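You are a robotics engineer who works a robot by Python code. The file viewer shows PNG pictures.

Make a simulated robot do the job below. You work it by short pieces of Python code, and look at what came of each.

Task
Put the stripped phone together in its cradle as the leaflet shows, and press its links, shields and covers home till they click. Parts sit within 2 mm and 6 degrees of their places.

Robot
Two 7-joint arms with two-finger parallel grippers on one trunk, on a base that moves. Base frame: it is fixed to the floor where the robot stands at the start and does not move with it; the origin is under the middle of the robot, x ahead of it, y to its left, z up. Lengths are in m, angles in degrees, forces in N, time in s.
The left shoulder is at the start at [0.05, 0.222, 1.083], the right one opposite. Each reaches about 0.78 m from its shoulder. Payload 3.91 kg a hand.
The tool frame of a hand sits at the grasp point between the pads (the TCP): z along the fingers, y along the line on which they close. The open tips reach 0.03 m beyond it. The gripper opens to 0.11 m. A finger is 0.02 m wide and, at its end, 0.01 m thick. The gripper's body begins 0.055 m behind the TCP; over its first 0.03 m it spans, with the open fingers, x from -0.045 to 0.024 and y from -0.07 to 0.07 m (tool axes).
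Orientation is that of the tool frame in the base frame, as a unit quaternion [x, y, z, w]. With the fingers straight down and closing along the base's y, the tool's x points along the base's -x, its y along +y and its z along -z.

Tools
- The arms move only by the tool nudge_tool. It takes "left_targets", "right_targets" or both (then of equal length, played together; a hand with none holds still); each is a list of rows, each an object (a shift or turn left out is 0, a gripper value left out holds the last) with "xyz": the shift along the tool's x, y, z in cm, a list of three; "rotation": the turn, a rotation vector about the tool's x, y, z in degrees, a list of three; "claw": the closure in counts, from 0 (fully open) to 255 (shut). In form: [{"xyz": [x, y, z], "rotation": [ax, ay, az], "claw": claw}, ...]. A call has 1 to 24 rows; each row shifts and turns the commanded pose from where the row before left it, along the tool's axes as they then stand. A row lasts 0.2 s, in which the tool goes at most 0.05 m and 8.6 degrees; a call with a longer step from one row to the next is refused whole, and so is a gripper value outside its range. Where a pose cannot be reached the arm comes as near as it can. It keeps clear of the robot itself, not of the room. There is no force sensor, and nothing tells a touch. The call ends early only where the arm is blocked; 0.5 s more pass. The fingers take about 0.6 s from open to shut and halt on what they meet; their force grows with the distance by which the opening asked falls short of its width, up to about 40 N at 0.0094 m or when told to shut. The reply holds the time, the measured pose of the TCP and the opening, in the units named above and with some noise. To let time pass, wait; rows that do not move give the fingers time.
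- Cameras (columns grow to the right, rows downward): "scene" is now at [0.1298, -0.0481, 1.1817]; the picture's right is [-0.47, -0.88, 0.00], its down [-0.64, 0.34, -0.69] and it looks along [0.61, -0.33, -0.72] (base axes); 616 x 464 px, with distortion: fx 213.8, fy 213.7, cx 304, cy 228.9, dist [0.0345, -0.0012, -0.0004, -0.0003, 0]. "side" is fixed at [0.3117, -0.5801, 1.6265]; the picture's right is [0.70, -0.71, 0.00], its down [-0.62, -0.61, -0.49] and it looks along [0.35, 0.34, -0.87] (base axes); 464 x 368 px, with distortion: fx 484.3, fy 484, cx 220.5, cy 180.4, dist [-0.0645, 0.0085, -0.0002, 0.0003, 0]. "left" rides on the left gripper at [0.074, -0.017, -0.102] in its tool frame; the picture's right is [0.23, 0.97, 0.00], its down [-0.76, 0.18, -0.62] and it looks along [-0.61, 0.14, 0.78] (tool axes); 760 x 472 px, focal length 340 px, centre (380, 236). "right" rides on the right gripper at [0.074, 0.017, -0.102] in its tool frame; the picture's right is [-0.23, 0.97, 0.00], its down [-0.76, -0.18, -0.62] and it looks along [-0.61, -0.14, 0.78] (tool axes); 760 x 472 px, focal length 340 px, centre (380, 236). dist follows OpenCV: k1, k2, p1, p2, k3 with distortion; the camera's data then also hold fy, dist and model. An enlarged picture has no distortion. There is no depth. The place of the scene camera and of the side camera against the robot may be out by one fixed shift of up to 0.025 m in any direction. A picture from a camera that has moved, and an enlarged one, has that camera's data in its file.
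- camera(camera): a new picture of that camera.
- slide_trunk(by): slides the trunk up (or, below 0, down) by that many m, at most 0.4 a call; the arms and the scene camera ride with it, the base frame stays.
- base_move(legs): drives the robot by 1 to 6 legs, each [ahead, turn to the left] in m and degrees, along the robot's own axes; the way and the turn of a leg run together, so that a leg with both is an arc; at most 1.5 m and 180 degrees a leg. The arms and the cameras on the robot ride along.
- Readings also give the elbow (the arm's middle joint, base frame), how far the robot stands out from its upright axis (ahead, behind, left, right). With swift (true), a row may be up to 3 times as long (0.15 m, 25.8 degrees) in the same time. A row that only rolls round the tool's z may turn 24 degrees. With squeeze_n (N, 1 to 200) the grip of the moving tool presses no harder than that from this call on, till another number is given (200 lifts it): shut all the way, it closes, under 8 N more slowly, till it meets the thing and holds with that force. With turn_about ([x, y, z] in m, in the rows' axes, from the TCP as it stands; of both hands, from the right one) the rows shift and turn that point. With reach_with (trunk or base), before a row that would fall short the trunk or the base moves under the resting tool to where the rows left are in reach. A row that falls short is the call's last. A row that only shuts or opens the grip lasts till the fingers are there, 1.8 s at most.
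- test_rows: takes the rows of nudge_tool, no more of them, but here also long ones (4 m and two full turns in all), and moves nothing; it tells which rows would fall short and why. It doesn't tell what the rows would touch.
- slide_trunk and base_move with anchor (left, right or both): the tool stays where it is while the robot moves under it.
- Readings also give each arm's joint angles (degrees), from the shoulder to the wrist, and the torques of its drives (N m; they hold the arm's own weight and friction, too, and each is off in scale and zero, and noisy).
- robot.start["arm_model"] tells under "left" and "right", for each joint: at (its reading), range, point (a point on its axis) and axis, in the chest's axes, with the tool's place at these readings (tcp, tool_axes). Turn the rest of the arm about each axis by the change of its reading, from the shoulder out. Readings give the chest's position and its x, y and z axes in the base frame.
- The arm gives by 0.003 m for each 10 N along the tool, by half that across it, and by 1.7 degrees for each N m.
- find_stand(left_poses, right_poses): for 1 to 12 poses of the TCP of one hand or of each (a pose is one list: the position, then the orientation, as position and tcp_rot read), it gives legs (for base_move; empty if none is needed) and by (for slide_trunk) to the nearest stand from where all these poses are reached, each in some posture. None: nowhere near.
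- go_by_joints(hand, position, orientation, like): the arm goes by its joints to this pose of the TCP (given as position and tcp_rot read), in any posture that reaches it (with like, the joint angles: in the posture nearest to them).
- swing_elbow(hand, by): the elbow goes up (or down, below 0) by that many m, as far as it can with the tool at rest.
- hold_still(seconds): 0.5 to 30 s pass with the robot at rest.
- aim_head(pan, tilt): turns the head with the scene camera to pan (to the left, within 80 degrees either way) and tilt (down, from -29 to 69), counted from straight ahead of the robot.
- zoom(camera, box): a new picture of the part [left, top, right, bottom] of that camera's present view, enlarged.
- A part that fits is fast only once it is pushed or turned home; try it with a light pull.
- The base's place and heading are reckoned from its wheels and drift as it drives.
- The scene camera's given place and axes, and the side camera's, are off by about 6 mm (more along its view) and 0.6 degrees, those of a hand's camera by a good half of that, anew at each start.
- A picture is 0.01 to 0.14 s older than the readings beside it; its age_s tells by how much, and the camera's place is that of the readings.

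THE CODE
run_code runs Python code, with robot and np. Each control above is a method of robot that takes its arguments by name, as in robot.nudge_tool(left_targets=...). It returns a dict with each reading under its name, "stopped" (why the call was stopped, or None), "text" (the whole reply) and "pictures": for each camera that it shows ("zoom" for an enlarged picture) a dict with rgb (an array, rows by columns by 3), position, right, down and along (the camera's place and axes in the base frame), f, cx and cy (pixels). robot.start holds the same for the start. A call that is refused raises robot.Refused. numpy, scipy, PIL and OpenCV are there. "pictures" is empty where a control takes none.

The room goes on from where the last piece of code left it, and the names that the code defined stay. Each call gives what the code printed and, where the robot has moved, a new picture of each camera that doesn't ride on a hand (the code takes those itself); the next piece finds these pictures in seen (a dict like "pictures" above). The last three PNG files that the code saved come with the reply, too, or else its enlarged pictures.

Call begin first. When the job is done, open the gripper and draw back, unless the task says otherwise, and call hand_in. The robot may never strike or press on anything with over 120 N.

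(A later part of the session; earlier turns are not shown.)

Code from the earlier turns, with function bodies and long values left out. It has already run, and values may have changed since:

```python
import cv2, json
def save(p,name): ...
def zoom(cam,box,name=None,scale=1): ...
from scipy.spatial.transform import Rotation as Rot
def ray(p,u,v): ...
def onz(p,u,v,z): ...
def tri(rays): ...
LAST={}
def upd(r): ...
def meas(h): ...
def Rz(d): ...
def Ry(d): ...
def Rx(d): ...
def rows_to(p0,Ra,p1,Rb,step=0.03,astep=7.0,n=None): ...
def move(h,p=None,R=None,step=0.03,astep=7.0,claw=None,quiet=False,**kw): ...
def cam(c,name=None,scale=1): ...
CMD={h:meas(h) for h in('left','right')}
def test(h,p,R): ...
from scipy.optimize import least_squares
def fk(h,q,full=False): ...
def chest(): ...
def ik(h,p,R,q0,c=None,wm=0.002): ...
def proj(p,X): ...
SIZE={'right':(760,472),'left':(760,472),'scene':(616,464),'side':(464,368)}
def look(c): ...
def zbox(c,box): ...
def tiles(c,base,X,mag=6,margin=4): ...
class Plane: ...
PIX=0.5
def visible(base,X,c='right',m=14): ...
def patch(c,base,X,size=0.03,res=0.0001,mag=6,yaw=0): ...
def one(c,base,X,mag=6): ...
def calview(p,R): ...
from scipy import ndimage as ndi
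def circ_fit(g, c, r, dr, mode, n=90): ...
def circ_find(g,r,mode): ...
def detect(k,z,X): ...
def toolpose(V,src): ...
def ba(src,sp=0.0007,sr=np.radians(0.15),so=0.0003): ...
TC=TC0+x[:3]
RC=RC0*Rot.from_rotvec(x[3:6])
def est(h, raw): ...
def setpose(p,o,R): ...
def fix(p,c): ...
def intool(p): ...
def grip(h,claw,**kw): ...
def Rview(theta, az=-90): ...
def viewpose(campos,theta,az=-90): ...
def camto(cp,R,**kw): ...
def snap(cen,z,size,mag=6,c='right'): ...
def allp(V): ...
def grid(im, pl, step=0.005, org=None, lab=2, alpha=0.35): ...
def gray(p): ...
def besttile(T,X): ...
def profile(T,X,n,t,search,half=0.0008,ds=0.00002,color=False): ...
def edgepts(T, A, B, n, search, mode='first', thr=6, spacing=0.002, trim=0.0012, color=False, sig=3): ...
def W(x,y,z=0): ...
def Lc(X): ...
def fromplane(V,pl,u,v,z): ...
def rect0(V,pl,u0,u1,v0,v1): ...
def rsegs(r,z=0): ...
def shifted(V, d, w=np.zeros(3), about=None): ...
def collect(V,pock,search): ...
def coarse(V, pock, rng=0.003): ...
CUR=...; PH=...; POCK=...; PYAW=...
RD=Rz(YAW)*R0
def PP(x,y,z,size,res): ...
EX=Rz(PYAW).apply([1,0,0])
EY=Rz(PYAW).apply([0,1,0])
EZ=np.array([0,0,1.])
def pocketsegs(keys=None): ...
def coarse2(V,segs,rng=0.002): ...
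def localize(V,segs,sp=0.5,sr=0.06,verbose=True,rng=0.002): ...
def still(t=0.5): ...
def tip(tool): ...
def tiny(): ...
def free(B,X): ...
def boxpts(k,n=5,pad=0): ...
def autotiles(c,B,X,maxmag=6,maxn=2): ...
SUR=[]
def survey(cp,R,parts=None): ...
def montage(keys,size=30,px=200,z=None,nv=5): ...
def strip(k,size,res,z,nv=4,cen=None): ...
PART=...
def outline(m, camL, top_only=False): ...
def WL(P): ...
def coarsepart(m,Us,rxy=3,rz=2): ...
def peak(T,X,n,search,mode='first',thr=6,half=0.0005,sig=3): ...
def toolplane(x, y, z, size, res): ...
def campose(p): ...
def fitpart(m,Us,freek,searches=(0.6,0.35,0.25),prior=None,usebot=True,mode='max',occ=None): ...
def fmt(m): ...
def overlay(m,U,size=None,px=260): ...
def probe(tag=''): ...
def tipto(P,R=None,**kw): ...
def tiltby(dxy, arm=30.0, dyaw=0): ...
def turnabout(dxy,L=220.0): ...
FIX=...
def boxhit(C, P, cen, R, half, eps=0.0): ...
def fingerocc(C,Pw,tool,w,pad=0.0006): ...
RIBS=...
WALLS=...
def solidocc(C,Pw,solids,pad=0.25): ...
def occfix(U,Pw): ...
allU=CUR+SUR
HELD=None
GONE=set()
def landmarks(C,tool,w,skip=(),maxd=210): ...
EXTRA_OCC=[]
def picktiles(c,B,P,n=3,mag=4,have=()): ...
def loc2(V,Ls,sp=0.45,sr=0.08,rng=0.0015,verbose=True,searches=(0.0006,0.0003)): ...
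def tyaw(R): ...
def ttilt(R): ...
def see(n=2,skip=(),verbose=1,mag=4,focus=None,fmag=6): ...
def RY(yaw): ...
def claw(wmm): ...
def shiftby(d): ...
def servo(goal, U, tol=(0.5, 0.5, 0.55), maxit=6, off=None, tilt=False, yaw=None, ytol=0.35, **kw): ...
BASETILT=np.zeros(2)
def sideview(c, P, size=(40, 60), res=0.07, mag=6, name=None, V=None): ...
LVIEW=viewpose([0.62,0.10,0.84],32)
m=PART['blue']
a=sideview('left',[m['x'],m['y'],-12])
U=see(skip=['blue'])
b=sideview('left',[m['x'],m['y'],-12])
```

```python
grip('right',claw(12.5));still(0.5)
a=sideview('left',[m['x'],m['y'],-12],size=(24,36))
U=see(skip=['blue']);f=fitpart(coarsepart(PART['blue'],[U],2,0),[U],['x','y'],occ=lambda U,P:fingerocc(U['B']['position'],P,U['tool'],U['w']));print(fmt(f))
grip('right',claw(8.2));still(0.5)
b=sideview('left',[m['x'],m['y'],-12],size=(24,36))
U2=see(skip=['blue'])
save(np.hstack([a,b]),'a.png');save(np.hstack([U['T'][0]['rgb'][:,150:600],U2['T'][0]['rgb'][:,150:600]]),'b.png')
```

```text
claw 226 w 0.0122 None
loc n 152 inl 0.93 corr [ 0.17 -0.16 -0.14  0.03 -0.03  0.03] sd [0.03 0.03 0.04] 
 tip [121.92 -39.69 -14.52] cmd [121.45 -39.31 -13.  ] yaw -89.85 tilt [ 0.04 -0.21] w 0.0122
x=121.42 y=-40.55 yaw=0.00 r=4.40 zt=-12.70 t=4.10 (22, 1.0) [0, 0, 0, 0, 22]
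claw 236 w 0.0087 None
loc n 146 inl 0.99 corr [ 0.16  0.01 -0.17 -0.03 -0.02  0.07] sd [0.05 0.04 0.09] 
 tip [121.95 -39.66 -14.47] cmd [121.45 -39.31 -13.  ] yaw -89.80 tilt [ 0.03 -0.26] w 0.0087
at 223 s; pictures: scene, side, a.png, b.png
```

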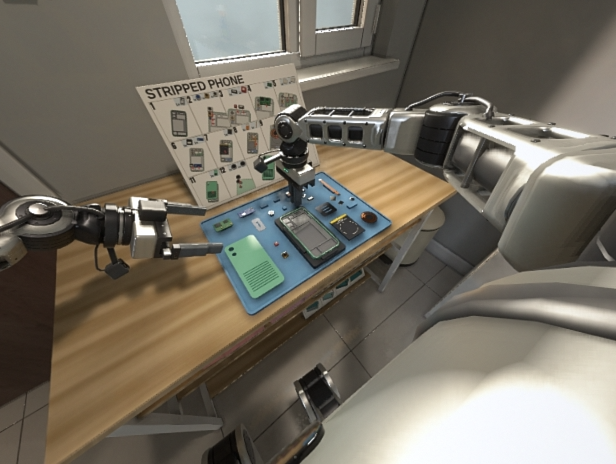

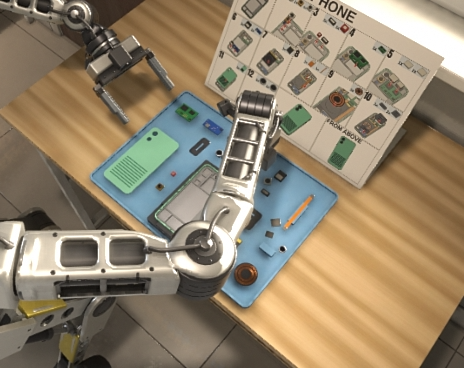

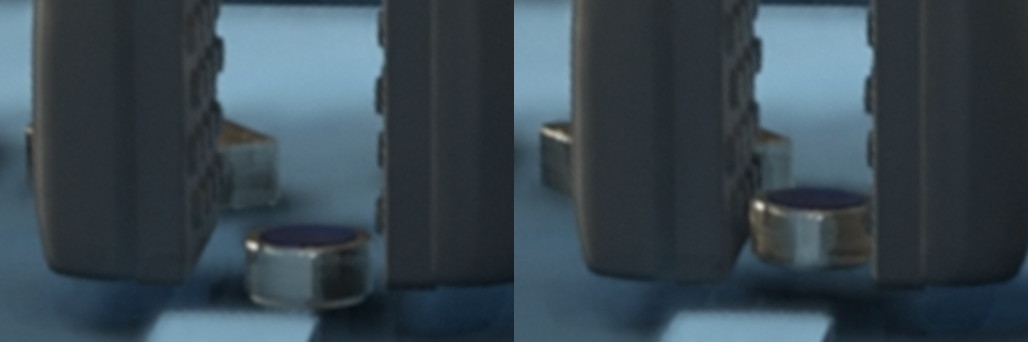

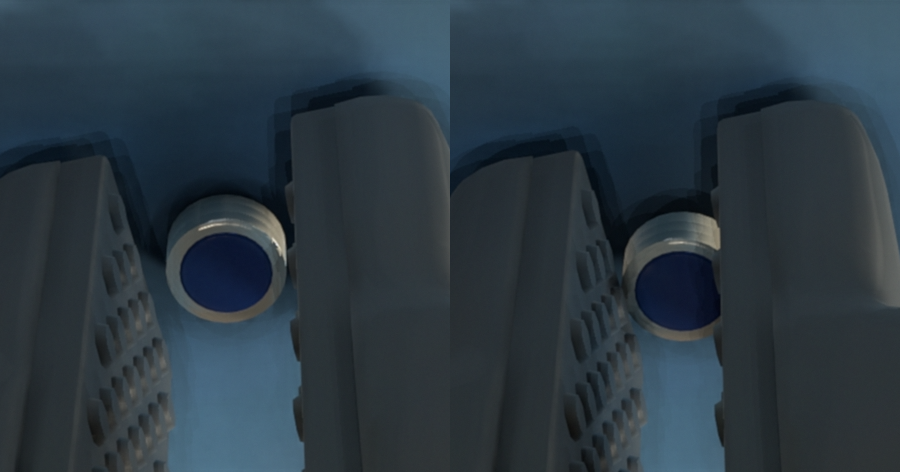

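```python
RPH=Rz(PYAW).as_matrix()
def Wv(P): return PH+np.asarray(P,float)@RPH.T*1e-3
def Lc(X): return (np.asarray(X)-PH)@RPH*1e3
WL=Wv
def mR(m): return (Rot.from_rotvec(np.radians([m.get('rx',0),m.get('ry',0),0]))*Rz(m['yaw'])).as_matrix()
def mC(m): return np.array([m['x'],m['y'],m['zt']-m['t']/2])
def mH(m):
    b=m.get('b',0);hx,hy=(m['r'],m['r']) if 'r' in m else (m['lx']/2,m['ly']/2)
    return np.array([hx-b,hy-b,max(m['t']/2-b,0)])
def samples(m,camL):
    # unit coordinates (times half sizes), tangent, outward; all in the object's axes
    c=(camL-mC(m))@mR(m);H=mH(m);S=[]
    flat=m['t']<=0
    if 'r' in m:
        for a in np.linspace(0,2*np.pi,28,endpoint=False):
            n=np.array([np.cos(a),np.sin(a),0]);t=np.array([-n[1],n[0],0])
            for sz in(1,-1):
                u=n+[0,0,sz];v=c-u*H;fs=v@n>0;ft=v[2]*sz>0
                if (flat and sz==1) or (not flat and fs!=ft): S.append((u,t,n+[0,0,sz*(not flat)]))
        if m['t']>1.5:
            a0=np.arctan2(c[1],c[0]);da=np.arccos(min(1,H[0]/np.hypot(c[0],c[1])))
            for a in(a0+da,a0-da):
                n=np.array([np.cos(a),np.sin(a),0])
                for z in(-0.5,0,0.5): S.append((n+[0,0,z],np.array([0,0,1.]),n))
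    else:
        I=np.eye(3)
        for k,i,j in((0,1,2),(1,0,2),(2,0,1)):
            if k==2 and (m['t']<2.5 or 'cr' in m): continue
            if k in m.get('noaxis',()): continue
            L=H[k]+m.get('b',0);e=max(L-m.get('cr',1.2),L/3)/H[k] if k<2 else 0.4
            for si in(-1,1):
                for sj in(-1,1):
                    u0=si*I[i]+sj*I[j];v=c-u0*H;fi=v[i]*si>0;fj=v[j]*sj>0
                    if (flat and sj==1) or (not flat and fi!=fj):
                        for s in np.linspace(-e,e,int(np.clip(2*L/2.2,4,12)) if k<2 else 2): S.append((u0+s*I[k],I[k],si*I[i]+(0 if flat else sj*I[j])))
    return [np.array(a,float) for a in zip(*S)]
def place(m,S):
    R=mR(m);return mC(m)+(S[0]*mH(m))@R.T,S[1]@R.T,S[2]@R.T
def unit(v): return v/np.linalg.norm(v,axis=-1,keepdims=True)
def eout(c,P,T,N):
    e=unit(np.cross(P-c,T));return e*np.sign((e*N).sum(-1,keepdims=True)+1e-12)
def peak3(Tl,P,e,t,search,mode='max',thr=6):
    X=Wv(P);n=RPH@e;p=besttile(Tl,X[None])
    if p is None: return None
    px=np.linalg.norm(X-p['position'])/p['f'];ds=max(0.00002,px/4)
    s,g=profile(Tl,X,n,RPH@t,search*1e-3+10*ds,0.0005,ds=ds,color=True)
    if s is None: return None
    a=np.linalg.norm(ndi.gaussian_filter1d(g,3,axis=0,order=1)*7.5,axis=1)/1.7
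    k=np.where((a[1:-1]>=a[:-2])&(a[1:-1]>a[2:])&(a[1:-1]>thr))[0]+1;k=k[(k>=10)&(k<len(a)-10)]
    if not len(k): return None
    good=k[a[k]>0.4*a[k].max()]
    i=good[-1] if mode=='first' else good[np.abs(s[good]).argmin()] if mode=='near' else k[a[k].argmax()]
    off=0.5*(a[i-1]-a[i+1])/(a[i-1]-2*a[i]+a[i+1]-1e-9)
    return P+e*(s[i]+off*ds)*1e3
def solidocc(c,P,solids,pad=0.2):
    hit=np.zeros(len(P),bool)
    for m in solids:
        hx,hy=(m['r'],m['r']) if 'r' in m else (m['lx']/2,m['ly']/2);t=max(m['t'],0.3);up=m.get('up',0)
        hit|=boxhit(c,P,np.array([m['x'],m['y'],m['zt']-t/2]),mR(m),np.array([hx+pad,hy+pad,t/2]))
        if up: hit|=boxhit(c,P,np.array([m['x'],m['y'],m['zt']+up/2]),mR(m),np.array([hx*m.get('upf',0.7),hy*m.get('upf',0.7),up/2]))
    return hit
def hidden(c,P,e,solids,tool,w,both=True):
    h=np.zeros(len(P),bool)
    for off in((-0.35,0.35) if both else (0.0,)):
        Q=P+e*off+unit(c-P)*0.9;h|=solidocc(c,Q,solids)
        if tool is not None: h|=fingerocc(Wv(c),Wv(Q),tool,w,0.0002)
    return h
def landmarks(C,tool,w,skip=(),maxd=260):
    c=Lc(C);parts={k:m for k,m in PART.items() if k!=HELD};solids=list(parts.values())+RIBS+WALLS+EXTRA_OCC;out=[]
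    items=[('p_'+k,dict(x=(r[0]+r[1])/2,y=(r[2]+r[3])/2,yaw=0,lx=r[1]-r[0],ly=r[3]-r[2],zt=0,t=0),'first',0.05) for k,r in POCK.items()]
    items+=[(k,m,'max',0.09) for k,m in FIX.items()]+[(k,m,'max',0.12) for k,m in parts.items() if k not in GONE]
    for k,m,mode,sg in items:
        if k in skip: continue
        P,T,N=place(m,samples(m,c));e=eout(c,P,T,N);P=P+e*m.get('b',0)
        ok=(np.linalg.norm((P-c)[:,:2],axis=1)<maxd)&~hidden(c,P,e,[s for s in solids if s is not m and not(k.startswith('wall') and any(s is q for q in WALLS))],tool,w)
        out+=[(a,b,d,mode,sg,k) for a,b,d in zip(P[ok],T[ok],e[ok])]
    return out
def shiftsearch(Tl,c,P,e,rng,step=0.1):
    # common shift of the model (perpendicular to the mean view) with the strongest edges
    d=unit((P-c).mean(0));a=unit(np.cross(d,[0.01,0.02,1]));b=np.cross(d,a);g_=np.arange(-rng,rng+1e-6,step)
    Dg=g_[:,None,None]*a+g_[None,:,None]*b;S=np.zeros(Dg.shape[:2])
    for X,n in zip(P,e):
        p=besttile(Tl,Wv(X+Dg[[0,0,-1,-1],[0,-1,0,-1]]*1.1))
        if p is None: continue
        h=max(0.1,1.2e3*np.linalg.norm(Wv(X)-p['position'])/p['f'])
        im=p.setdefault('c3',np.sqrt(p['rgb'].astype(np.float32)+5)*16)
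        u=(proj(p,Wv(X+Dg+n*h))-PIX).astype(np.float32);v=(proj(p,Wv(X+Dg-n*h))-PIX).astype(np.float32)
        S+=np.minimum(np.linalg.norm(cv2.remap(im,u[...,0],u[...,1],1)-cv2.remap(im,v[...,0],v[...,1],1),axis=2),35)
    S=ndi.gaussian_filter(S,1.0)*(1-0.04*(np.linalg.norm(Dg,axis=2)/rng)**2)
    i,j=np.unravel_index(S.argmax(),S.shape);return Dg[i,j]
def rob(r): return np.sign(r)*np.sqrt(np.log1p(r*r))
def loc2(V,Ls,sp=0.45,sr=0.08,rng=1.5,verbose=True,searches=(0.55,0.28)):
    o0,Rm0=campose(V['B']);e=np.zeros(6);c0=Lc(o0);R0_=RPH.T@Rm0
    PA,TA,EA=[np.array([l[i] for l in Ls]) for i in range(3)]
    if rng and len(Ls): e[:3]=-shiftsearch(V['T'],c0,PA,EA,rng,max(0.1,rng/30))
    mk=lambda e:shifted(V,RPH@e[:3]*1e-3,RPH@np.radians(e[3:]))
    U=mk(e)
    for search in searches:
        o,R=campose(U['B']);c=Lc(o);R=RPH.T@R;D=[];I=[]
        for i,(P,t,n,mode,sg,name) in enumerate(Ls):
            X=peak3(U['T'],P,n,t,search,mode)
            if X is not None: D.append((X-c)@R);I.append(i)
        if len(D)<6:
            print('few landmarks');U=dict(V);U.update(tool=V['B'].get('tool'),sd=np.ones(3),n=0,inl=0,e=np.zeros(6));return U
        D=np.array(D);SG=np.array([Ls[i][4] for i in I])*(1.5 if V['c']=='left' else 1);NM=np.array([Ls[i][5] for i in I])
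        def f(e,raw=False):
            c=c0+e[:3];d=D@(Rot.from_rotvec(np.radians(e[3:])).as_matrix()@R0_).T
            r=((c-PA[I])*eout(0,d,TA[I],EA[I])).sum(1)
            return r if raw else np.r_[rob(r/SG)*0.7,e[:3]/sp,e[3:]/sr]
        s=least_squares(f,e);e=s.x;U=mk(e)
    r=f(e,True);o,R=campose(U['B']);Cv=np.linalg.inv(s.jac.T@s.jac);U['e']=e;U['sd']=np.sqrt(np.diag(Cv))[:3]
    if V['c']=='right':
        Rt=Rot.from_matrix(R)*RC.inv();U['tool']=(o-Rt.apply(TC),Rt);a=(Lc(tip(U['tool']))-Lc(o))*np.pi/180
        J=np.c_[np.eye(3),np.array([[0,a[2],-a[1]],[-a[2],0,a[0]],[a[1],-a[0],0]])];U['sd']=np.sqrt(np.diag(J@Cv@J.T))
    U['inl']=np.mean(np.abs(r)<SG*1.5);U['n']=len(r)
    U['res']={k:(int((NM==k).sum()),round(float(np.median(np.abs(r[NM==k]))),2)) for k in dict.fromkeys(NM.tolist())}
    if verbose: print(V['c'],'loc n',len(r),'inl %.2f'%U['inl'],'corr',e.round(2),'sd',U['sd'].round(2),U['res'] if verbose>1 else '')
    return U
def fit3(m,Us,freek,searches=(0.6,0.3,0.25),prior=None,mode='max',name=None,coarse=0,solids=None):
    m=dict(m);m0=dict(m);pr=dict(x=2,y=2,zt=2,yaw=4,rx=3,ry=3);pr.update(prior or {})
    for k in freek: m.setdefault(k,0);m0.setdefault(k,0)
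    if solids is None: solids=[v for k,v in PART.items() if k!=name and k!=HELD]+RIBS+WALLS+EXTRA_OCC
    def vis(m,U):
        c=Lc(U['B']['position']);S=samples(m,c);P,T,N=place(m,S);e=eout(c,P,T,N);P=P+e*m.get('b',0)
        ok=~hidden(c,P,e,solids,U.get('tool'),U.get('w',0.11),both=False);return c,[s[ok] for s in S],P[ok],T[ok],e[ok]
    if coarse:
        A=np.diag([1/pr[k]**2 if k in freek else 1e6 for k in('x','y','zt')]);bb=np.zeros(3)
        for U in Us:
            c,S,P,T,e=vis(m,U)
            if len(P)<4: continue
            dd=shiftsearch(U['T'],c,P,e,coarse);d=unit(mC(m)-c);M=(np.eye(3)-np.outer(d,d))/0.15**2;A+=M;bb+=M@dd
        dd=np.linalg.solve(A,bb);m['x']+=dd[0];m['y']+=dd[1];m['zt']+=dd[2]
    for search in searches:
        C=[];Xs=[];SS=[[],[],[]];VI=[]
        for iv,U in enumerate(Us):
            c,S,P,T,e=vis(m,U)
            for i in range(len(P)):
                X=peak3(U['T'],P[i],e[i],T[i],search,mode)
                if X is not None:
                    C.append(c);Xs.append(X);VI.append(iv)
                    for a,s in zip(SS,S): a.append(s[i])
        if len(C)<4: m['q']='no edges';return m
        C,Xs,VI=map(np.array,(C,Xs,VI));SS=[np.array(a) for a in SS]
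        def f(x,raw=False):
            q=dict(m);q.update(zip(freek,x));P,T,N=place(q,SS)
            r=((Xs-P)*eout(C,Xs,T,N)).sum(1)-q.get('b',0)
            return r if raw else np.r_[rob(r/0.08)*0.7,[(q[k]-m0[k])/pr.get(k,1.0) for k in freek]]
        s=least_squares(f,[m[k] for k in freek]);m.update(zip(freek,s.x));r=f(s.x,True)
    sd=np.sqrt(np.diag(np.linalg.inv(s.jac.T@s.jac)))
    m['q']='n%s inl%s sd%s'%(np.bincount(VI,minlength=len(Us)).tolist(),np.bincount(VI[np.abs(r)<0.12],minlength=len(Us)).tolist(),sd.round(2).tolist());m.pop('sides',None);return m
def upright(U,P,size,res,marks=(),gamma=0.75,up0=None):
    X=Wv(P);o=U['B']['position'];d=unit(X-o)
    r=unit(np.cross(d,EZ if up0 is None else up0));up=np.cross(r,d);size=np.broadcast_to(size,2)
    h,w=int(size[0]/res),int(size[1]/res);u,v=np.meshgrid(np.arange(w)-(w-1)/2,np.arange(h)-(h-1)/2)
    G=X+(u[...,None]*r-v[...,None]*up)*res*1e-3;im=np.zeros((h,w,3),np.uint8)
    for p in sorted(allp(U)[::-1],key=lambda p:round(p['f']/50)):
        uv=(proj(p,G)-PIX).astype(np.float32);H,Wd=p['rgb'].shape[:2];k=(uv[...,0]>0)&(uv[...,1]>0)&(uv[...,0]<Wd-1)&(uv[...,1]<H-1)
        im[k]=cv2.remap(p['rgb'],uv[...,0],uv[...,1],cv2.INTER_CUBIC)[k]
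    im=(255*(im/255.)**gamma).astype(np.uint8);c=Lc(o)
    for m,col in marks:
        Pp,T,N=place(m,samples(m,c));Pp=Pp+eout(c,Pp,T,N)*m.get('b',0);v=Wv(Pp)-o;v=o+v*(((X-o)@d)/(v@d))[:,None]-X
        for a,b in zip(v@r,v@up): cv2.circle(im,(int(round(((w-1)/2+a*1e3/res)*8)),int(round(((h-1)/2-b*1e3/res)*8))),9,col,-1,cv2.LINE_AA,3)
    return im
for k,b in dict(cam1=.3,gold=.3,red=.4,ear=.4,spk=.4,blue=.25,bat=.4,main=.2,sub=.2,sh1=.15,sh2=.15,ringA=.2,ringB=.2).items(): PART[k]['b']=b
PART['flex']['noaxis']=(1,)
for U in SUR: U['w']=0.11
PART['blue'].update(x=121.9,y=-40.55)
for k,m in PART.items():
    Us=[U for U in SUR if k in U['parts']]
    m=fit3(m,Us,['x','y','zt','t']+(['r'] if 'r' in m else ['yaw','lx','ly']),searches=(0.35,0.25),name=k,prior=dict(t=0.3));PART[k]=m
    print(k,fmt({a:b for a,b in m.items() if a not in('q','sides')}),'zb=%.2f'%(m['zt']-m['t']))
tiny()
```

```text
cam1 x=137.03 y=-73.61 yaw=32.01 lx=14.89 ly=14.98 zt=-12.43 t=4.47 up=1.60 b=0.30 zb=-16.91
gold x=-13.95 y=84.27 yaw=0.04 lx=12.57 ly=12.46 zt=-12.01 t=4.96 up=1.60 b=0.30 zb=-16.97
red x=26.08 y=84.30 yaw=-0.36 lx=8.79 ly=8.82 zt=-12.51 t=4.27 b=0.40 zb=-16.78
ear x=113.86 y=-85.40 yaw=0.22 lx=8.55 ly=17.79 zt=-12.51 t=4.52 b=0.40 zb=-17.03
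spk x=163.80 y=-85.38 yaw=0.02 lx=20.43 ly=18.84 zt=-12.29 t=4.59 b=0.40 zb=-16.87
sh1 x=75.88 y=-141.02 yaw=46.32 lx=15.49 ly=17.59 zt=-14.39 t=1.82 b=0.15 zb=-16.21
sh2 x=48.13 y=-147.02 yaw=21.78 lx=11.70 ly=14.56 zt=-14.57 t=1.46 b=0.15 zb=-16.03
link x=163.85 y=-40.48 yaw=-0.06 lx=16.73 ly=7.93 zt=-8.17 t=0.05 zb=-8.23
main x=155.92 y=165.67 yaw=-0.06 lx=29.78 ly=43.87 zt=-7.80 t=2.02 b=0.20 zb=-9.83
sub x=163.69 y=96.31 yaw=-0.06 lx=19.52 ly=43.69 zt=-7.47 t=2.41 b=0.20 zb=-9.88
cov2 x=112.58 y=88.01 yaw=-1.50 lx=46.08 ly=22.02 zt=-16.24 t=0.48 cr=6.00 zb=-16.72
cov1 x=48.01 y=-90.36 yaw=0.01 lx=43.93 ly=48.42 zt=-9.30 t=0.85 cr=6.00 zb=-10.14
bat x=-35.88 y=-90.37 yaw=-0.01 lx=73.66 ly=55.73 zt=-5.48 t=4.73 b=0.40 zb=-10.21
back x=6.91 y=155.63 yaw=-0.04 lx=155.74 ly=76.00 zt=-8.84 t=1.16 cr=11.00 zb=-9.99
flex x=119.79 y=-162.57 yaw=0.01 lx=96.96 ly=6.99 zt=-9.95 t=0.17 cr=8.00 (1,) zb=-10.12
blue x=121.83 y=-40.57 yaw=0.00 r=4.36 zt=-12.68 t=4.23 b=0.25 zb=-16.91
ringA x=121.86 y=42.39 yaw=0.00 r=7.91 zt=-6.60 t=2.68 b=0.20 zb=-9.28
ringB x=39.86 y=-184.53 yaw=0.00 r=6.72 zt=-13.62 t=3.02 b=0.20 zb=-16.64
coil x=-43.93 y=-163.12 yaw=0.00 r=21.83 zt=-9.25 t=0.80 zb=-10.05
at 223 s; pictures: t.png
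```

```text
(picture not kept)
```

```python
PART['gold'].update(lx=12.8,ly=12.8,zt=-12.35,t=4.5,x=-13.88,y=84.32);PART['cam1'].update(lx=14.8,ly=14.8);PART['ear'].update(lx=8.8,ly=17.8,x=113.95,t=4.4,yaw=0);PART['spk'].update(lx=20.8,ly=18.9,x=164.0,t=4.5,zt=-12.35);PART['red']['yaw']=0;PART['blue'].update(r=4.4)
PART['sh1'].update(lx=15.7,ly=17.7,zt=-14.7,t=2.1,x=76.0);PART['sh2'].update(lx=11.7,ly=14.65,zt=-14.7,t=2.1);PART['ringB'].update(r=6.9,zt=-14.0,t=2.8,x=40.1,y=-184.55);PART['link'].update(t=0.3,zt=-8.0,lx=17);PART['flex'].update(t=0.3,zt=-9.7)
def see(n=2,skip=(),verbose=1,mag=4,focus=None,fmag=6,wait=0.5):
    if wait: still(wait)
    B=look('right');w=LAST['right_width']
    Ls=landmarks(B['position'],B['tool'],w,skip,maxd=210)
    T=[one('right',B,tip(B['tool'])+[0,0,-0.001] if focus is None else Wv(focus),fmag)]
    T+=picktiles('right',B,Wv([l[0] for l in Ls]),n,mag,T)
    U=loc2({'B':B,'T':T,'c':'right'},Ls,verbose=verbose);U['w']=w;U['Ls']=Ls
    U['tip']=Lc(tip(U['tool']))
    if verbose: print(' tip',U['tip'].round(2),'cmd',Lc(tip(CMD['right'])).round(2),'yaw %.2f'%tyaw(U['tool'][1]),'tilt',ttilt(U['tool'][1]).round(2),'w',w)
    return U
LCOR=[np.zeros(3),np.zeros(3)]
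def seeL(U,focus=None,n=2,mag=4,skip=(),verbose=1,sp=0.9,sr=0.12,rng=2.5,searches=(0.7,0.35)):
    B=look('left');o,R=B['raw'];o2=o+R@LCOR[0];R2=R@Rot.from_rotvec(LCOR[1]).as_matrix();B=setpose(B,o2,R2)
    Ls=landmarks(o2,U['tool'],U['w'],skip,maxd=480)
    T=[one('left',B,tip(U['tool']) if focus is None else Wv(focus),6)]
    T+=picktiles('left',B,Wv([l[0] for l in Ls]),n,mag,T);T=[setpose(t,o2,R2) for t in T]
    V=loc2({'B':B,'T':T,'c':'left'},Ls,sp=sp,sr=sr,rng=rng,verbose=verbose,searches=searches);V['tool']=U['tool'];V['w']=U['w'];V['Ls']=Ls;V['rawpose']=(o,R)
    return V
def showLs(V,p):
    im=p['rgb'].copy()
    for l in V['Ls']:
        uv=proj(p,Wv(l[0]))-PIX
        if np.abs(uv).max()<2000: cv2.circle(im,tuple(np.round(uv*8).astype(int).tolist()),10,(255,0,0),-1,cv2.LINE_AA,3)
    return im[::-1,::-1] if V['c']=='left' else im
HELD='blue'
U=see(verbose=2)
VL=seeL(U,n=3,sp=4,sr=0.5,rng=7,verbose=2,searches=(1.5,0.8,0.4,0.3))
save(np.vstack([np.hstack([showLs(VL,p) for p in VL['T'][:2]]),np.hstack([showLs(VL,p) for p in VL['T'][2:4]])]),'a.png')
```

```text
right loc n 185 inl 0.98 corr [ 0.14  0.01 -0.16 -0.03 -0.03  0.08] sd [0.05 0.04 0.08] {'p_cam1': (19, 0.03), 'p_cam2': (24, 0.03), 'p_cam3': (14, 0.03), 'p_front': (12, 0.03), 'p_ear': (14, 0.01), 'p_main': (34, 0.02), 'p_bat': (14, 0.02), 'wallo': (17, 0.04), 'walli': (17, 0.03), 'cov1': (12, 0.02), 'bat': (8, 0.01)}
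 tip [121.96 -39.63 -14.46] cmd [121.45 -39.31 -13.  ] yaw -89.79 tilt [ 0.04 -0.27] w 0.0087
left loc n 484 inl 0.90 corr [ 0.82 -1.32  2.76 -0.08 -0.41  0.29] sd [0.12 0.11 0.09] {'p_front': (8, 0.04), 'p_ear': (22, 0.04), 'p_main': (26, 0.06), 'p_bat': (25, 0.06), 'p_sub': (27, 0.08), 'wallo': (44, 0.08), 'walli': (47, 0.08), 'cam1': (7, 0.15), 'gold': (23, 0.14), 'red': (20, 0.03), 'spk': (30, 0.09), 'link': (21, 0.09), 'main': (44, 0.1), 'sub': (38, 0.09), 'cov2': (34, 0.05), 'bat': (9, 0.09), 'back': (26, 0.03), 'ringA': (33, 0.08)}
at 223 s; pictures: scene, side, a.png
```

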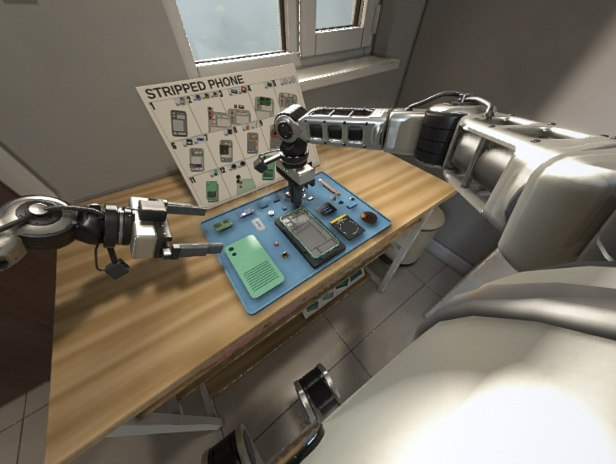

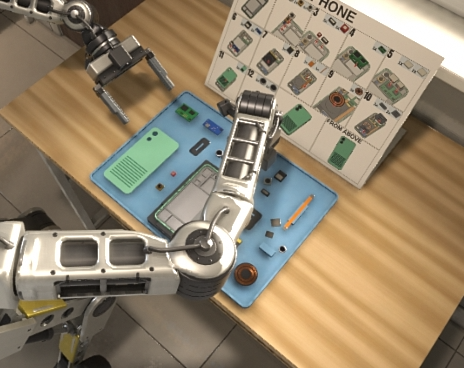

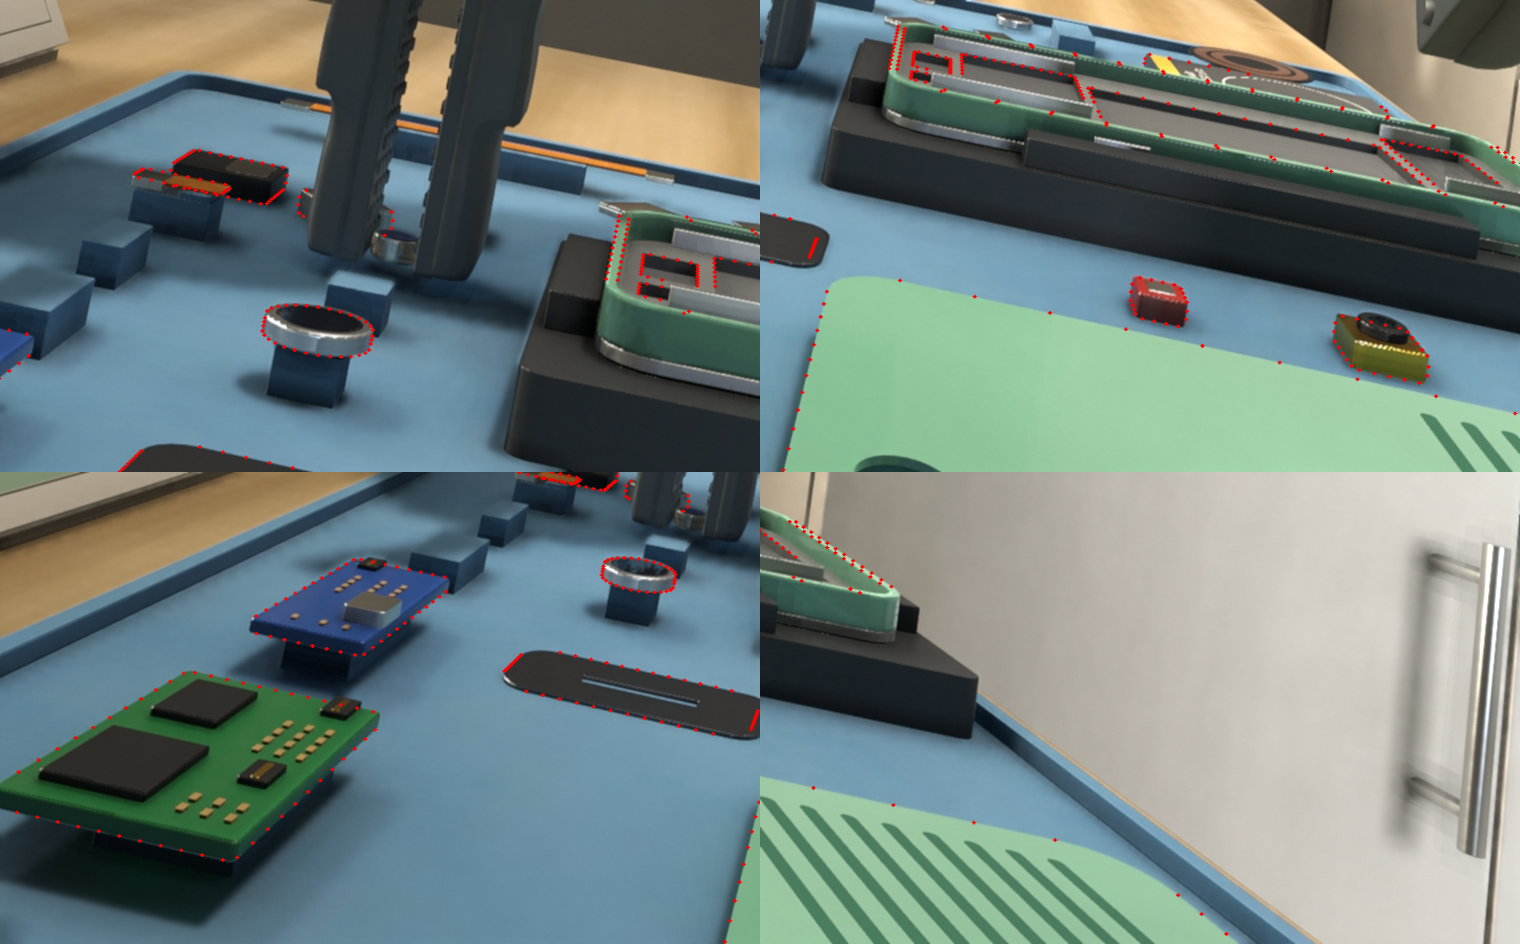

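```python
def setL(V):
    o,R=V['rawpose'];o2,R2=campose(V['B']);LCOR[0]=R.T@(o2-o);LCOR[1]=Rot.from_matrix(R.T@R2).as_rotvec()
setL(VL);print(LCOR)
def toolL(tool): return Lc(tip(tool)),RPH.T@tool[1].as_matrix()
INH={}
def set_held(m,tool):
    t,R=toolL(tool);INH['m']=dict(m);INH['off']=(mC(m)-t)@R;INH['R']=R.T@mR(m)
def held_model(tool):
    t,R=toolL(tool);m=dict(INH['m']);c=t+R@INH['off'];Rm=R@INH['R'];z=Rm[:,2]
    ax=np.cross([0,0,1],z);s=np.linalg.norm(ax);w=ax/s*np.arcsin(min(s,1)) if s>1e-9 else np.zeros(3)
    Y=Rot.from_rotvec(w).inv().as_matrix()@Rm
    m.update(x=c[0],y=c[1],zt=c[2]+m['t']/2,rx=np.degrees(w[0]),ry=np.degrees(w[1]),yaw=np.degrees(np.arctan2(Y[1,0],Y[0,0])));return m
def short(m): return ' '.join('%s=%.2f'%(k,m[k]) for k in('x','y','zt','yaw','rx','ry') if k in m)+' zb=%.2f '%(m['zt']-m['t'])+str(m.get('q',''))
def pair(m,Us,size=None,px=520,extra=()):
    size=size or max(22,(np.hypot(m['lx'],m['ly']) if 'lx' in m else 2*m['r'])+8)
    return np.hstack([upright(U,mC(m),size,size/px,[(m,(255,0,0))]+list(extra))[:px-1,:px-1] for U in Us])
def inhand(free=None,coarse=1.5,prior=None,n=2,**kw):
    U=see(n=n);V=seeL(U,n=1)
    m=held_model(U['tool']);free=free or ['x','y','zt','rx','ry']+([] if 'r' in m else ['yaw'])
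    f=fit3(m,[U,V],free,coarse=coarse,prior=prior,name=HELD,**kw);print('pred',short(m));print('fit ',short(f))
    return U,V,f
m=dict(PART['blue']);m.update(x=121.9,zt=-10.1);set_held(m,U['tool'])
def zup(z): 
    p=Lc(tip(CMD['right']));tipto([p[0],p[1],z],step=0.012)
zup(20);tipto([37.3,29.1,20]);tipto([37.3,29.1,12])
U,V,f=inhand()
save(pair(f,[U,V]),'a.png')
```

```text
[array([0.0002, 0.0027, 0.0016]), array([-0.0027,  0.0038,  0.0075])]
right loc n 230 inl 0.91 corr [-0.03 -0.42  0.11 -0.05  0.03  0.1 ] sd [0.02 0.03 0.05] 
 tip [37.76 27.54 10.93] cmd [37.3 29.1 12. ] yaw -89.77 tilt [-0.13 -0.12] w 0.0087
left loc n 369 inl 0.88 corr [-0.18 -0.04  0.21  0.02 -0.01  0.02] sd [0.13 0.15 0.12] 
pred x=37.71 y=26.59 zt=15.29 yaw=0.02 rx=0.15 ry=0.17 zb=11.05 n[28, 32, 33, 32, 23, 26] inl[20, 20, 21, 20, 9, 13] sd[0.03, 0.02, 0.06, 0.12, 0.02]
fit  x=37.79 y=26.76 zt=15.57 yaw=0.02 rx=2.61 ry=-0.22 zb=11.34 n[16, 15] inl[15, 10] sd[0.06, 0.06, 0.05, 0.75, 1.27]
at 227 s; pictures: scene, side, a.png
```

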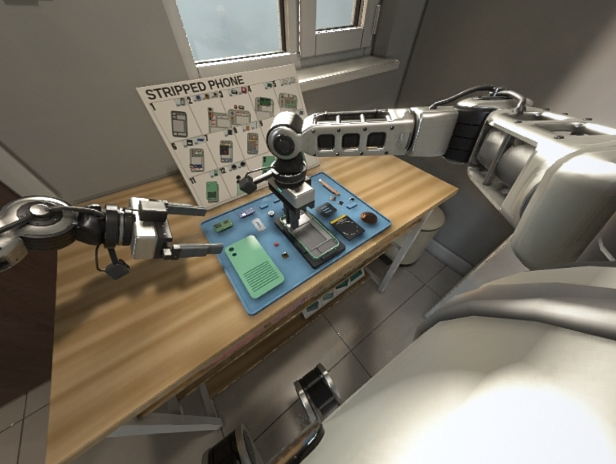

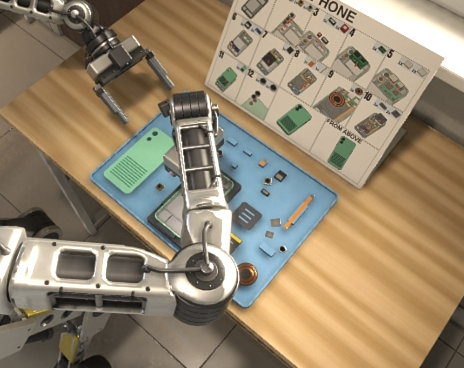

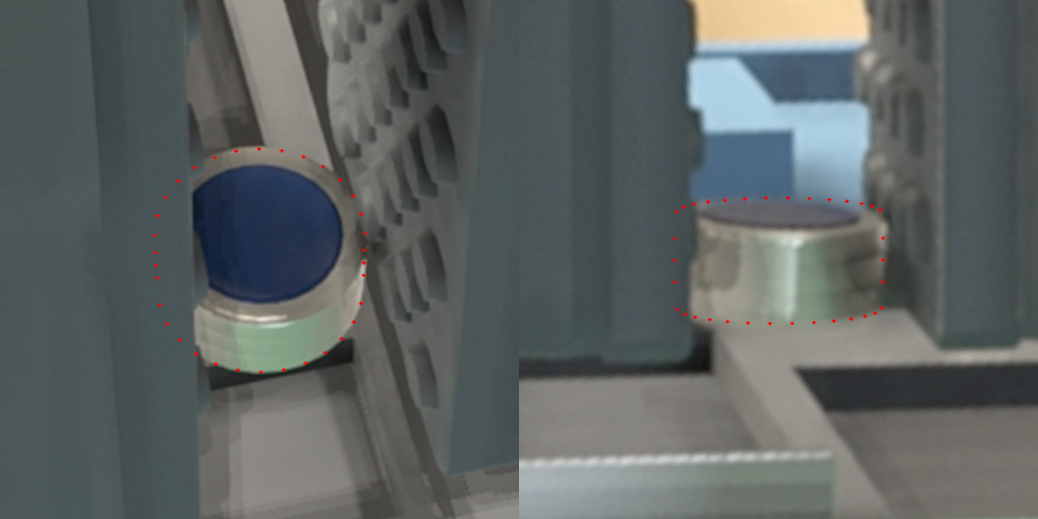

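```python
set_held(f,U['tool'])
def pc(k): r=POCK[k];return np.array([(r[0]+r[1])/2,(r[2]+r[3])/2])
def botoff(): return INH['off']+INH['R']@np.array([0,0,-INH['m']['t']/2])
def placeservo(xy,tipz,U,tol=0.12,ztol=0.55,yaw=None,maxit=14,tilt=True,n=1,ytol=0.35,**kw):
    off=botoff();t,R=toolL(U['tool']);dz=(R@off)[2]
    ty=None if yaw is None else tyaw(U['tool'][1])+(yaw-held_model(U['tool'])['yaw'])
    tl=np.broadcast_to(tol,2)
    return servo([xy[0],xy[1],tipz+dz],U,tol=(tl[0],tl[1],ztol),off=off,tilt=tilt,maxit=maxit,yaw=ty,ytol=ytol,n=n,**kw)
print(pc('cam3'),botoff())
U=placeservo(pc('cam3'),6.5,U,tol=0.5,tilt=False)
U=placeservo(pc('cam3'),2.5,U,tol=0.5,tilt=False)
U=placeservo(pc('cam3'),0.7,U)
U,V,f=inhand(coarse=0)
save(pair(f,[U,V],size=40),'a.png')
```

```text
[37.3308 28.3847] [-0.6873  0.0328 -0.4126]
  it 0 err [-0.47  1.53 -4.43] yawerr 0.00 tilt [-0.1 -0.1] n 230 inl 0.91 sd [0.02 0.03 0.05]
  it 1 err [1.01 0.62 0.07] yawerr 0.00 tilt [-0.2 -0.1] n 133 inl 0.89 sd [0.02 0.05 0.09]
  it 2 err [ 0.38 -0.21  0.05] yawerr 0.00 tilt [-0.2 -0.1] n 130 inl 0.87 sd [0.02 0.05 0.09]
  it 0 err [ 0.38 -0.21 -3.95] yawerr 0.00 tilt [-0.2 -0.1] n 130 inl 0.87 sd [0.02 0.05 0.09]
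  it 1 err [ 0.11 -0.45  0.33] yawerr 0.00 tilt [-0.1 -0.1] n 124 inl 0.87 sd [0.02 0.06 0.09]
  it 0 err [ 0.11 -0.45 -1.47] yawerr 0.00 tilt [-0.1 -0.1] n 124 inl 0.87 sd [0.02 0.06 0.09]
  it 1 err [-0.73  0.12 -1.57] yawerr 0.00 tilt [-0.  -0.8] n 129 inl 0.87 sd [0.02 0.06 0.09]
  it 2 err [ 0.23 -0.54  0.63] yawerr 0.00 tilt [-1.1 -0.6] n 124 inl 0.85 sd [0.03 0.06 0.09]
  it 3 err [ 0.29 -0.18  0.58] yawerr 0.00 tilt [-0.1 -0.1] n 126 inl 0.87 sd [0.02 0.06 0.09]
  it 4 err [-0.53  0.4  -0.53] yawerr 0.00 tilt [ 0.3 -0.4] n 125 inl 0.86 sd [0.02 0.06 0.09]
  it 5 err [ 0.31 -0.21 -0.48] yawerr 0.00 tilt [-0.5  0.2] n 123 inl 0.87 sd [0.02 0.06 0.09]
  it 6 err [-0.6  -0.21 -0.96] yawerr 0.00 tilt [-0.1 -0.1] n 125 inl 0.86 sd [0.02 0.06 0.09]
  it 7 err [-0.29 -0.06 -0.71] yawerr 0.00 tilt [-0.9 -0.2] n 124 inl 0.85 sd [0.02 0.06 0.09]
  it 8 err [ 0.48 -0.4   0.7 ] yawerr 0.00 tilt [-0.1 -0.1] n 125 inl 0.87 sd [0.02 0.06 0.09]
  it 9 err [-0.28  0.12 -0.38] yawerr 0.00 tilt [ 0.7 -0.7] n 126 inl 0.87 sd [0.02 0.06 0.09]
  it 10 err [ 0.37 -0.22 -0.4 ] yawerr 0.00 tilt [ 0.3 -0.4] n 125 inl 0.87 sd [0.02 0.05 0.09]
  it 11 err [-0.09  0.23 -0.36] yawerr 0.00 tilt [ 0.9 -0.9] n 126 inl 0.87 sd [0.02 0.06 0.09]
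  it 12 err [-0.1   0.24 -0.3 ] yawerr 0.00 tilt [ 0.9 -0.8] n 127 inl 0.87 sd [0.02 0.06 0.09]
  it 13 err [-0.12  0.29 -0.24] yawerr 0.00 tilt [ 0.7 -0.1] n 126 inl 0.87 sd [0.02 0.05 0.09]
  it 14 err [-0.14  0.34 -0.26] yawerr 0.00 tilt [0.4 0.2] n 125 inl 0.88 sd [0.02 0.05 0.09]
right loc n 218 inl 0.89 corr [-0.4  -0.58  0.04 -0.1   0.   -0.03] sd [0.02 0.03 0.04] 
 tip [37.39 28.91  1.04] cmd [37.35 30.39  2.  ] yaw -89.89 tilt [0.41 0.14] w 0.0087
left loc n 358 inl 0.88 corr [ 0. -0.  0. -0.  0. -0.] sd [0.14 0.16 0.12] 
pred x=37.40 y=28.11 zt=5.68 yaw=-0.08 rx=2.87 ry=-0.76 zb=1.45 n[16, 15] inl[15, 10] sd[0.06, 0.06, 0.05, 0.75, 1.27]
fit  x=37.30 y=27.87 zt=5.34 yaw=-0.08 rx=2.24 ry=-0.89 zb=1.11 n[16, 9] inl[16, 7] sd[0.07, 0.1, 0.15, 2.03, 1.6]
at 244 s; pictures: scene, side, a.png
```

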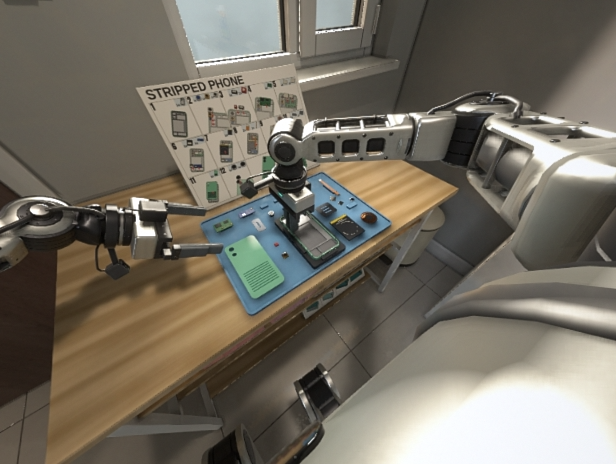

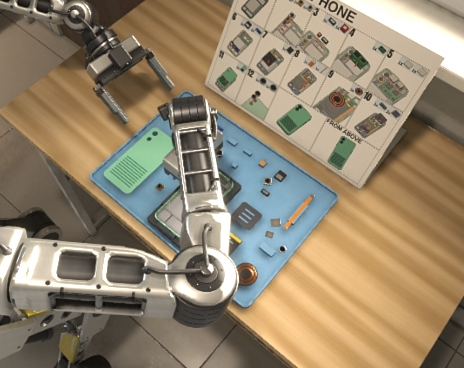

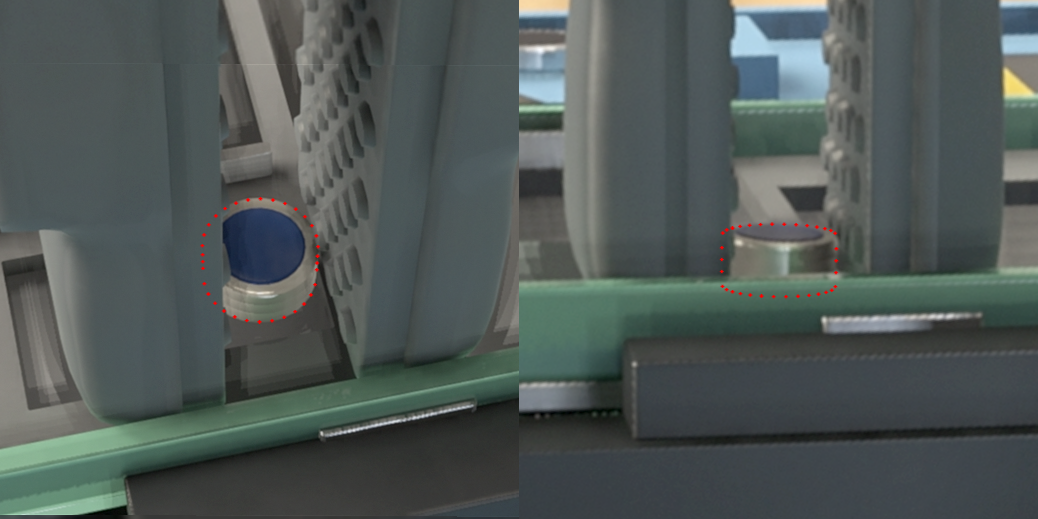

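```python
old=INH['off'].copy()
shiftby([0,0,10])
U,V,f=inhand(coarse=0)
set_held(f,U['tool']);print(old,INH['off'])
save(pair(f,[U,V],size=16),'a.png')
```

```text
right loc n 236 inl 0.91 corr [-0.28  0.11 -0.11 -0.09 -0.01 -0.07] sd [0.02 0.03 0.04] 
 tip [37.21 28.77 11.84] cmd [37.35 30.39 12.  ] yaw -89.90 tilt [0.41 0.15] w 0.0087
left loc n 366 inl 0.87 corr [ 0. -0.  0. -0.  0. -0.] sd [0.13 0.15 0.12] 
pred x=37.21 y=27.98 zt=16.49 yaw=-0.10 rx=2.88 ry=-0.77 zb=12.25 n[16, 15] inl[15, 10] sd[0.06, 0.06, 0.05, 0.75, 1.27]
fit  x=37.18 y=27.93 zt=16.44 yaw=-0.10 rx=3.89 ry=-1.89 zb=12.21 n[15, 15] inl[14, 9] sd[0.06, 0.07, 0.06, 0.78, 1.6]
[-0.7882  0.0194 -2.5268] [-0.8403 -0.0132 -2.4816]
at 245 s; pictures: scene, side, a.png
```

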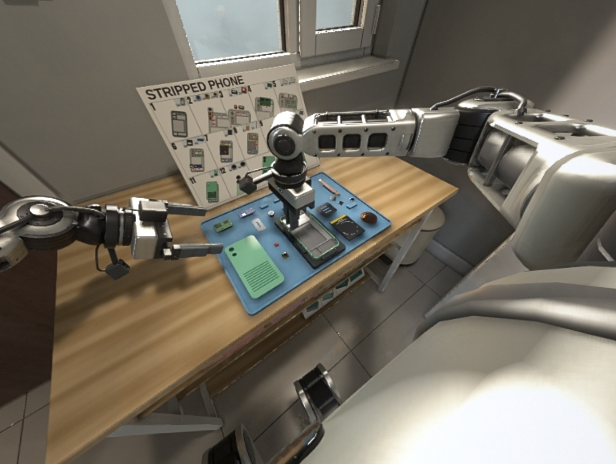

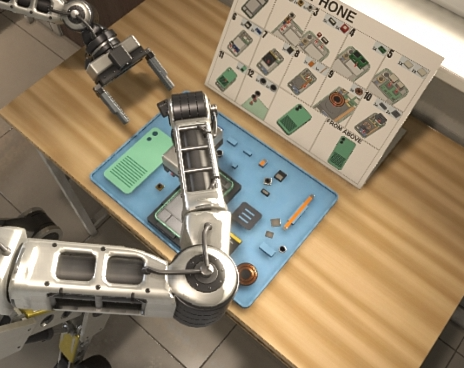

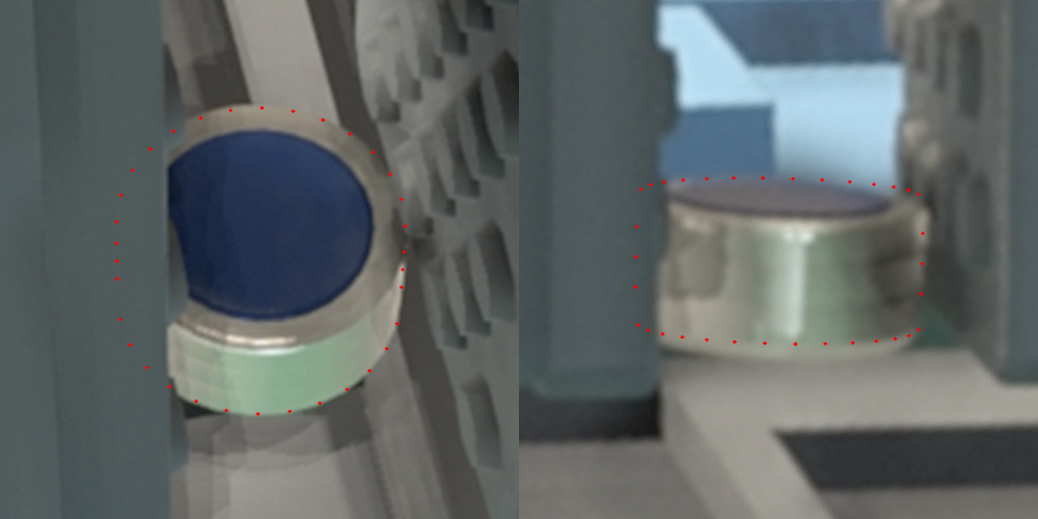

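```python
g=dict(f);g.update(t=4.45,r=4.42,rx=0,ry=0,zt=f['zt']-0.03,y=f['y']-0.1)
g=fit3(g,[U,V],['x','y','zt','t','r'],searches=(0.25,0.25),mode='first',name=HELD,prior=dict(t=0.3,r=0.1));print(short(g),g['t'],g['r'])
im=pair(g,[U,V],size=16)
set_held(g,U['tool']);print(INH['off'])
def botoff(): return INH['off']+np.array([0,0,INH['m']['t']/2])
def servo(goal,U,tol=(0.5,0.5,0.55),maxit=6,off=None,tilt=False,yaw=None,ytol=0.35,quiet=False,zlo=None,**kw):
    goal=np.array(goal,float);tol=np.array(tol);hist=[]
    for it in range(maxit+1):
        P=U['tip'] if off is None else Lc(tip(U['tool'])+U['tool'][1].apply(np.array(off)*1e-3))
        e=goal-P;ey=0 if yaw is None else (yaw-tyaw(U['tool'][1])+180)%360-180
        U['err']=e;U['ok']=bool((np.abs(e)<=tol).all() and abs(ey)<=ytol);hist.append(e.round(2).tolist())
        if U['ok'] or it==maxit: break
        if abs(ey)<=ytol: ey=0
        dz=e[2] if abs(e[2])>tol[2] else 0
        dz=np.sign(dz)*max(1,round(abs(dz))) if dz else 0
        cur=np.radians(ttilt(CMD['right'][1]))*30-np.radians(BASETILT)*30
        if tilt and np.linalg.norm(cur+e[:2])<TILTMAX:
            d=e[:2]*np.where(np.abs(e[:2])>tol[:2],0.8,0.3)
            w=np.cross([0,0,-1],Rz(PYAW).apply([d[0],d[1],0]))/30+[0,0,np.radians(ey)]
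            move('right',CMD['right'][0]+[0,0,dz*1e-3],Rot.from_rotvec(w)*CMD['right'][1],quiet=True)
        else:
            d=np.where(np.abs(e[:2])>tol[:2]*0.5,e[:2],0);w=np.array([0,0,np.radians(ey)])
            if tilt: d=e[:2]+cur;w=w+np.cross([0,0,-1],Rz(PYAW).apply([-cur[0],-cur[1],0]))/30
            move('right',CMD['right'][0]+Rz(PYAW).apply([d[0],d[1],dz])*1e-3,Rot.from_rotvec(w)*CMD['right'][1],quiet=True)
        U=see(verbose=0,**kw)
    print('  servo',it,'ok' if U['ok'] else 'NOT OK','err',e.round(2),'yawerr %.2f'%ey,'tip',U['tip'].round(2),'tilt',ttilt(U['tool'][1]).round(1),'n',U.get('n'),'inl %.2f'%U.get('inl',0),'sd',U['sd'].round(2),'' if U['ok'] else hist[-6:])
    return U
TILTMAX=0.9
U=placeservo(pc('cam3'),2.5,U,tol=0.5,tilt=False)
U=placeservo(pc('cam3'),0.7,U,tol=0.15,maxit=25)
save(np.hstack([im,pair(held_model(U['tool']),[U],size=24)]),'a.png')
```

```text
x=37.17 y=27.75 zt=16.18 yaw=-0.10 rx=0.00 ry=0.00 zb=11.97 n[13, 15] inl[12, 12] sd[0.08, 0.06, 0.07, 0.09, 0.06] 4.215173421974579 4.43044122404629
[-1.0189 -0.025  -2.2342]
  servo 2 ok err [ 0.29 -0.39 -0.32] yawerr 0.00 tip [37.07 29.79  2.82] tilt [0.4 0.1] n 125 inl 0.87 sd [0.02 0.05 0.09] 
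  servo 25 NOT OK err [ 0.06 -0.37  0.57] yawerr 0.00 tip [37.29 29.77  0.12] tilt [-0.2 -0.1] n 121 inl 0.87 sd [0.02 0.06 0.09] [[-0.33, -0.07, -0.52], [-0.63, -0.48, -0.89], [0.34, 0.75, 0.55], [0.55, -0.47, -0.66], [0.36, 0.92, 0.45], [0.06, -0.37, 0.57]]
at 272 s; pictures: scene, side, a.png
```

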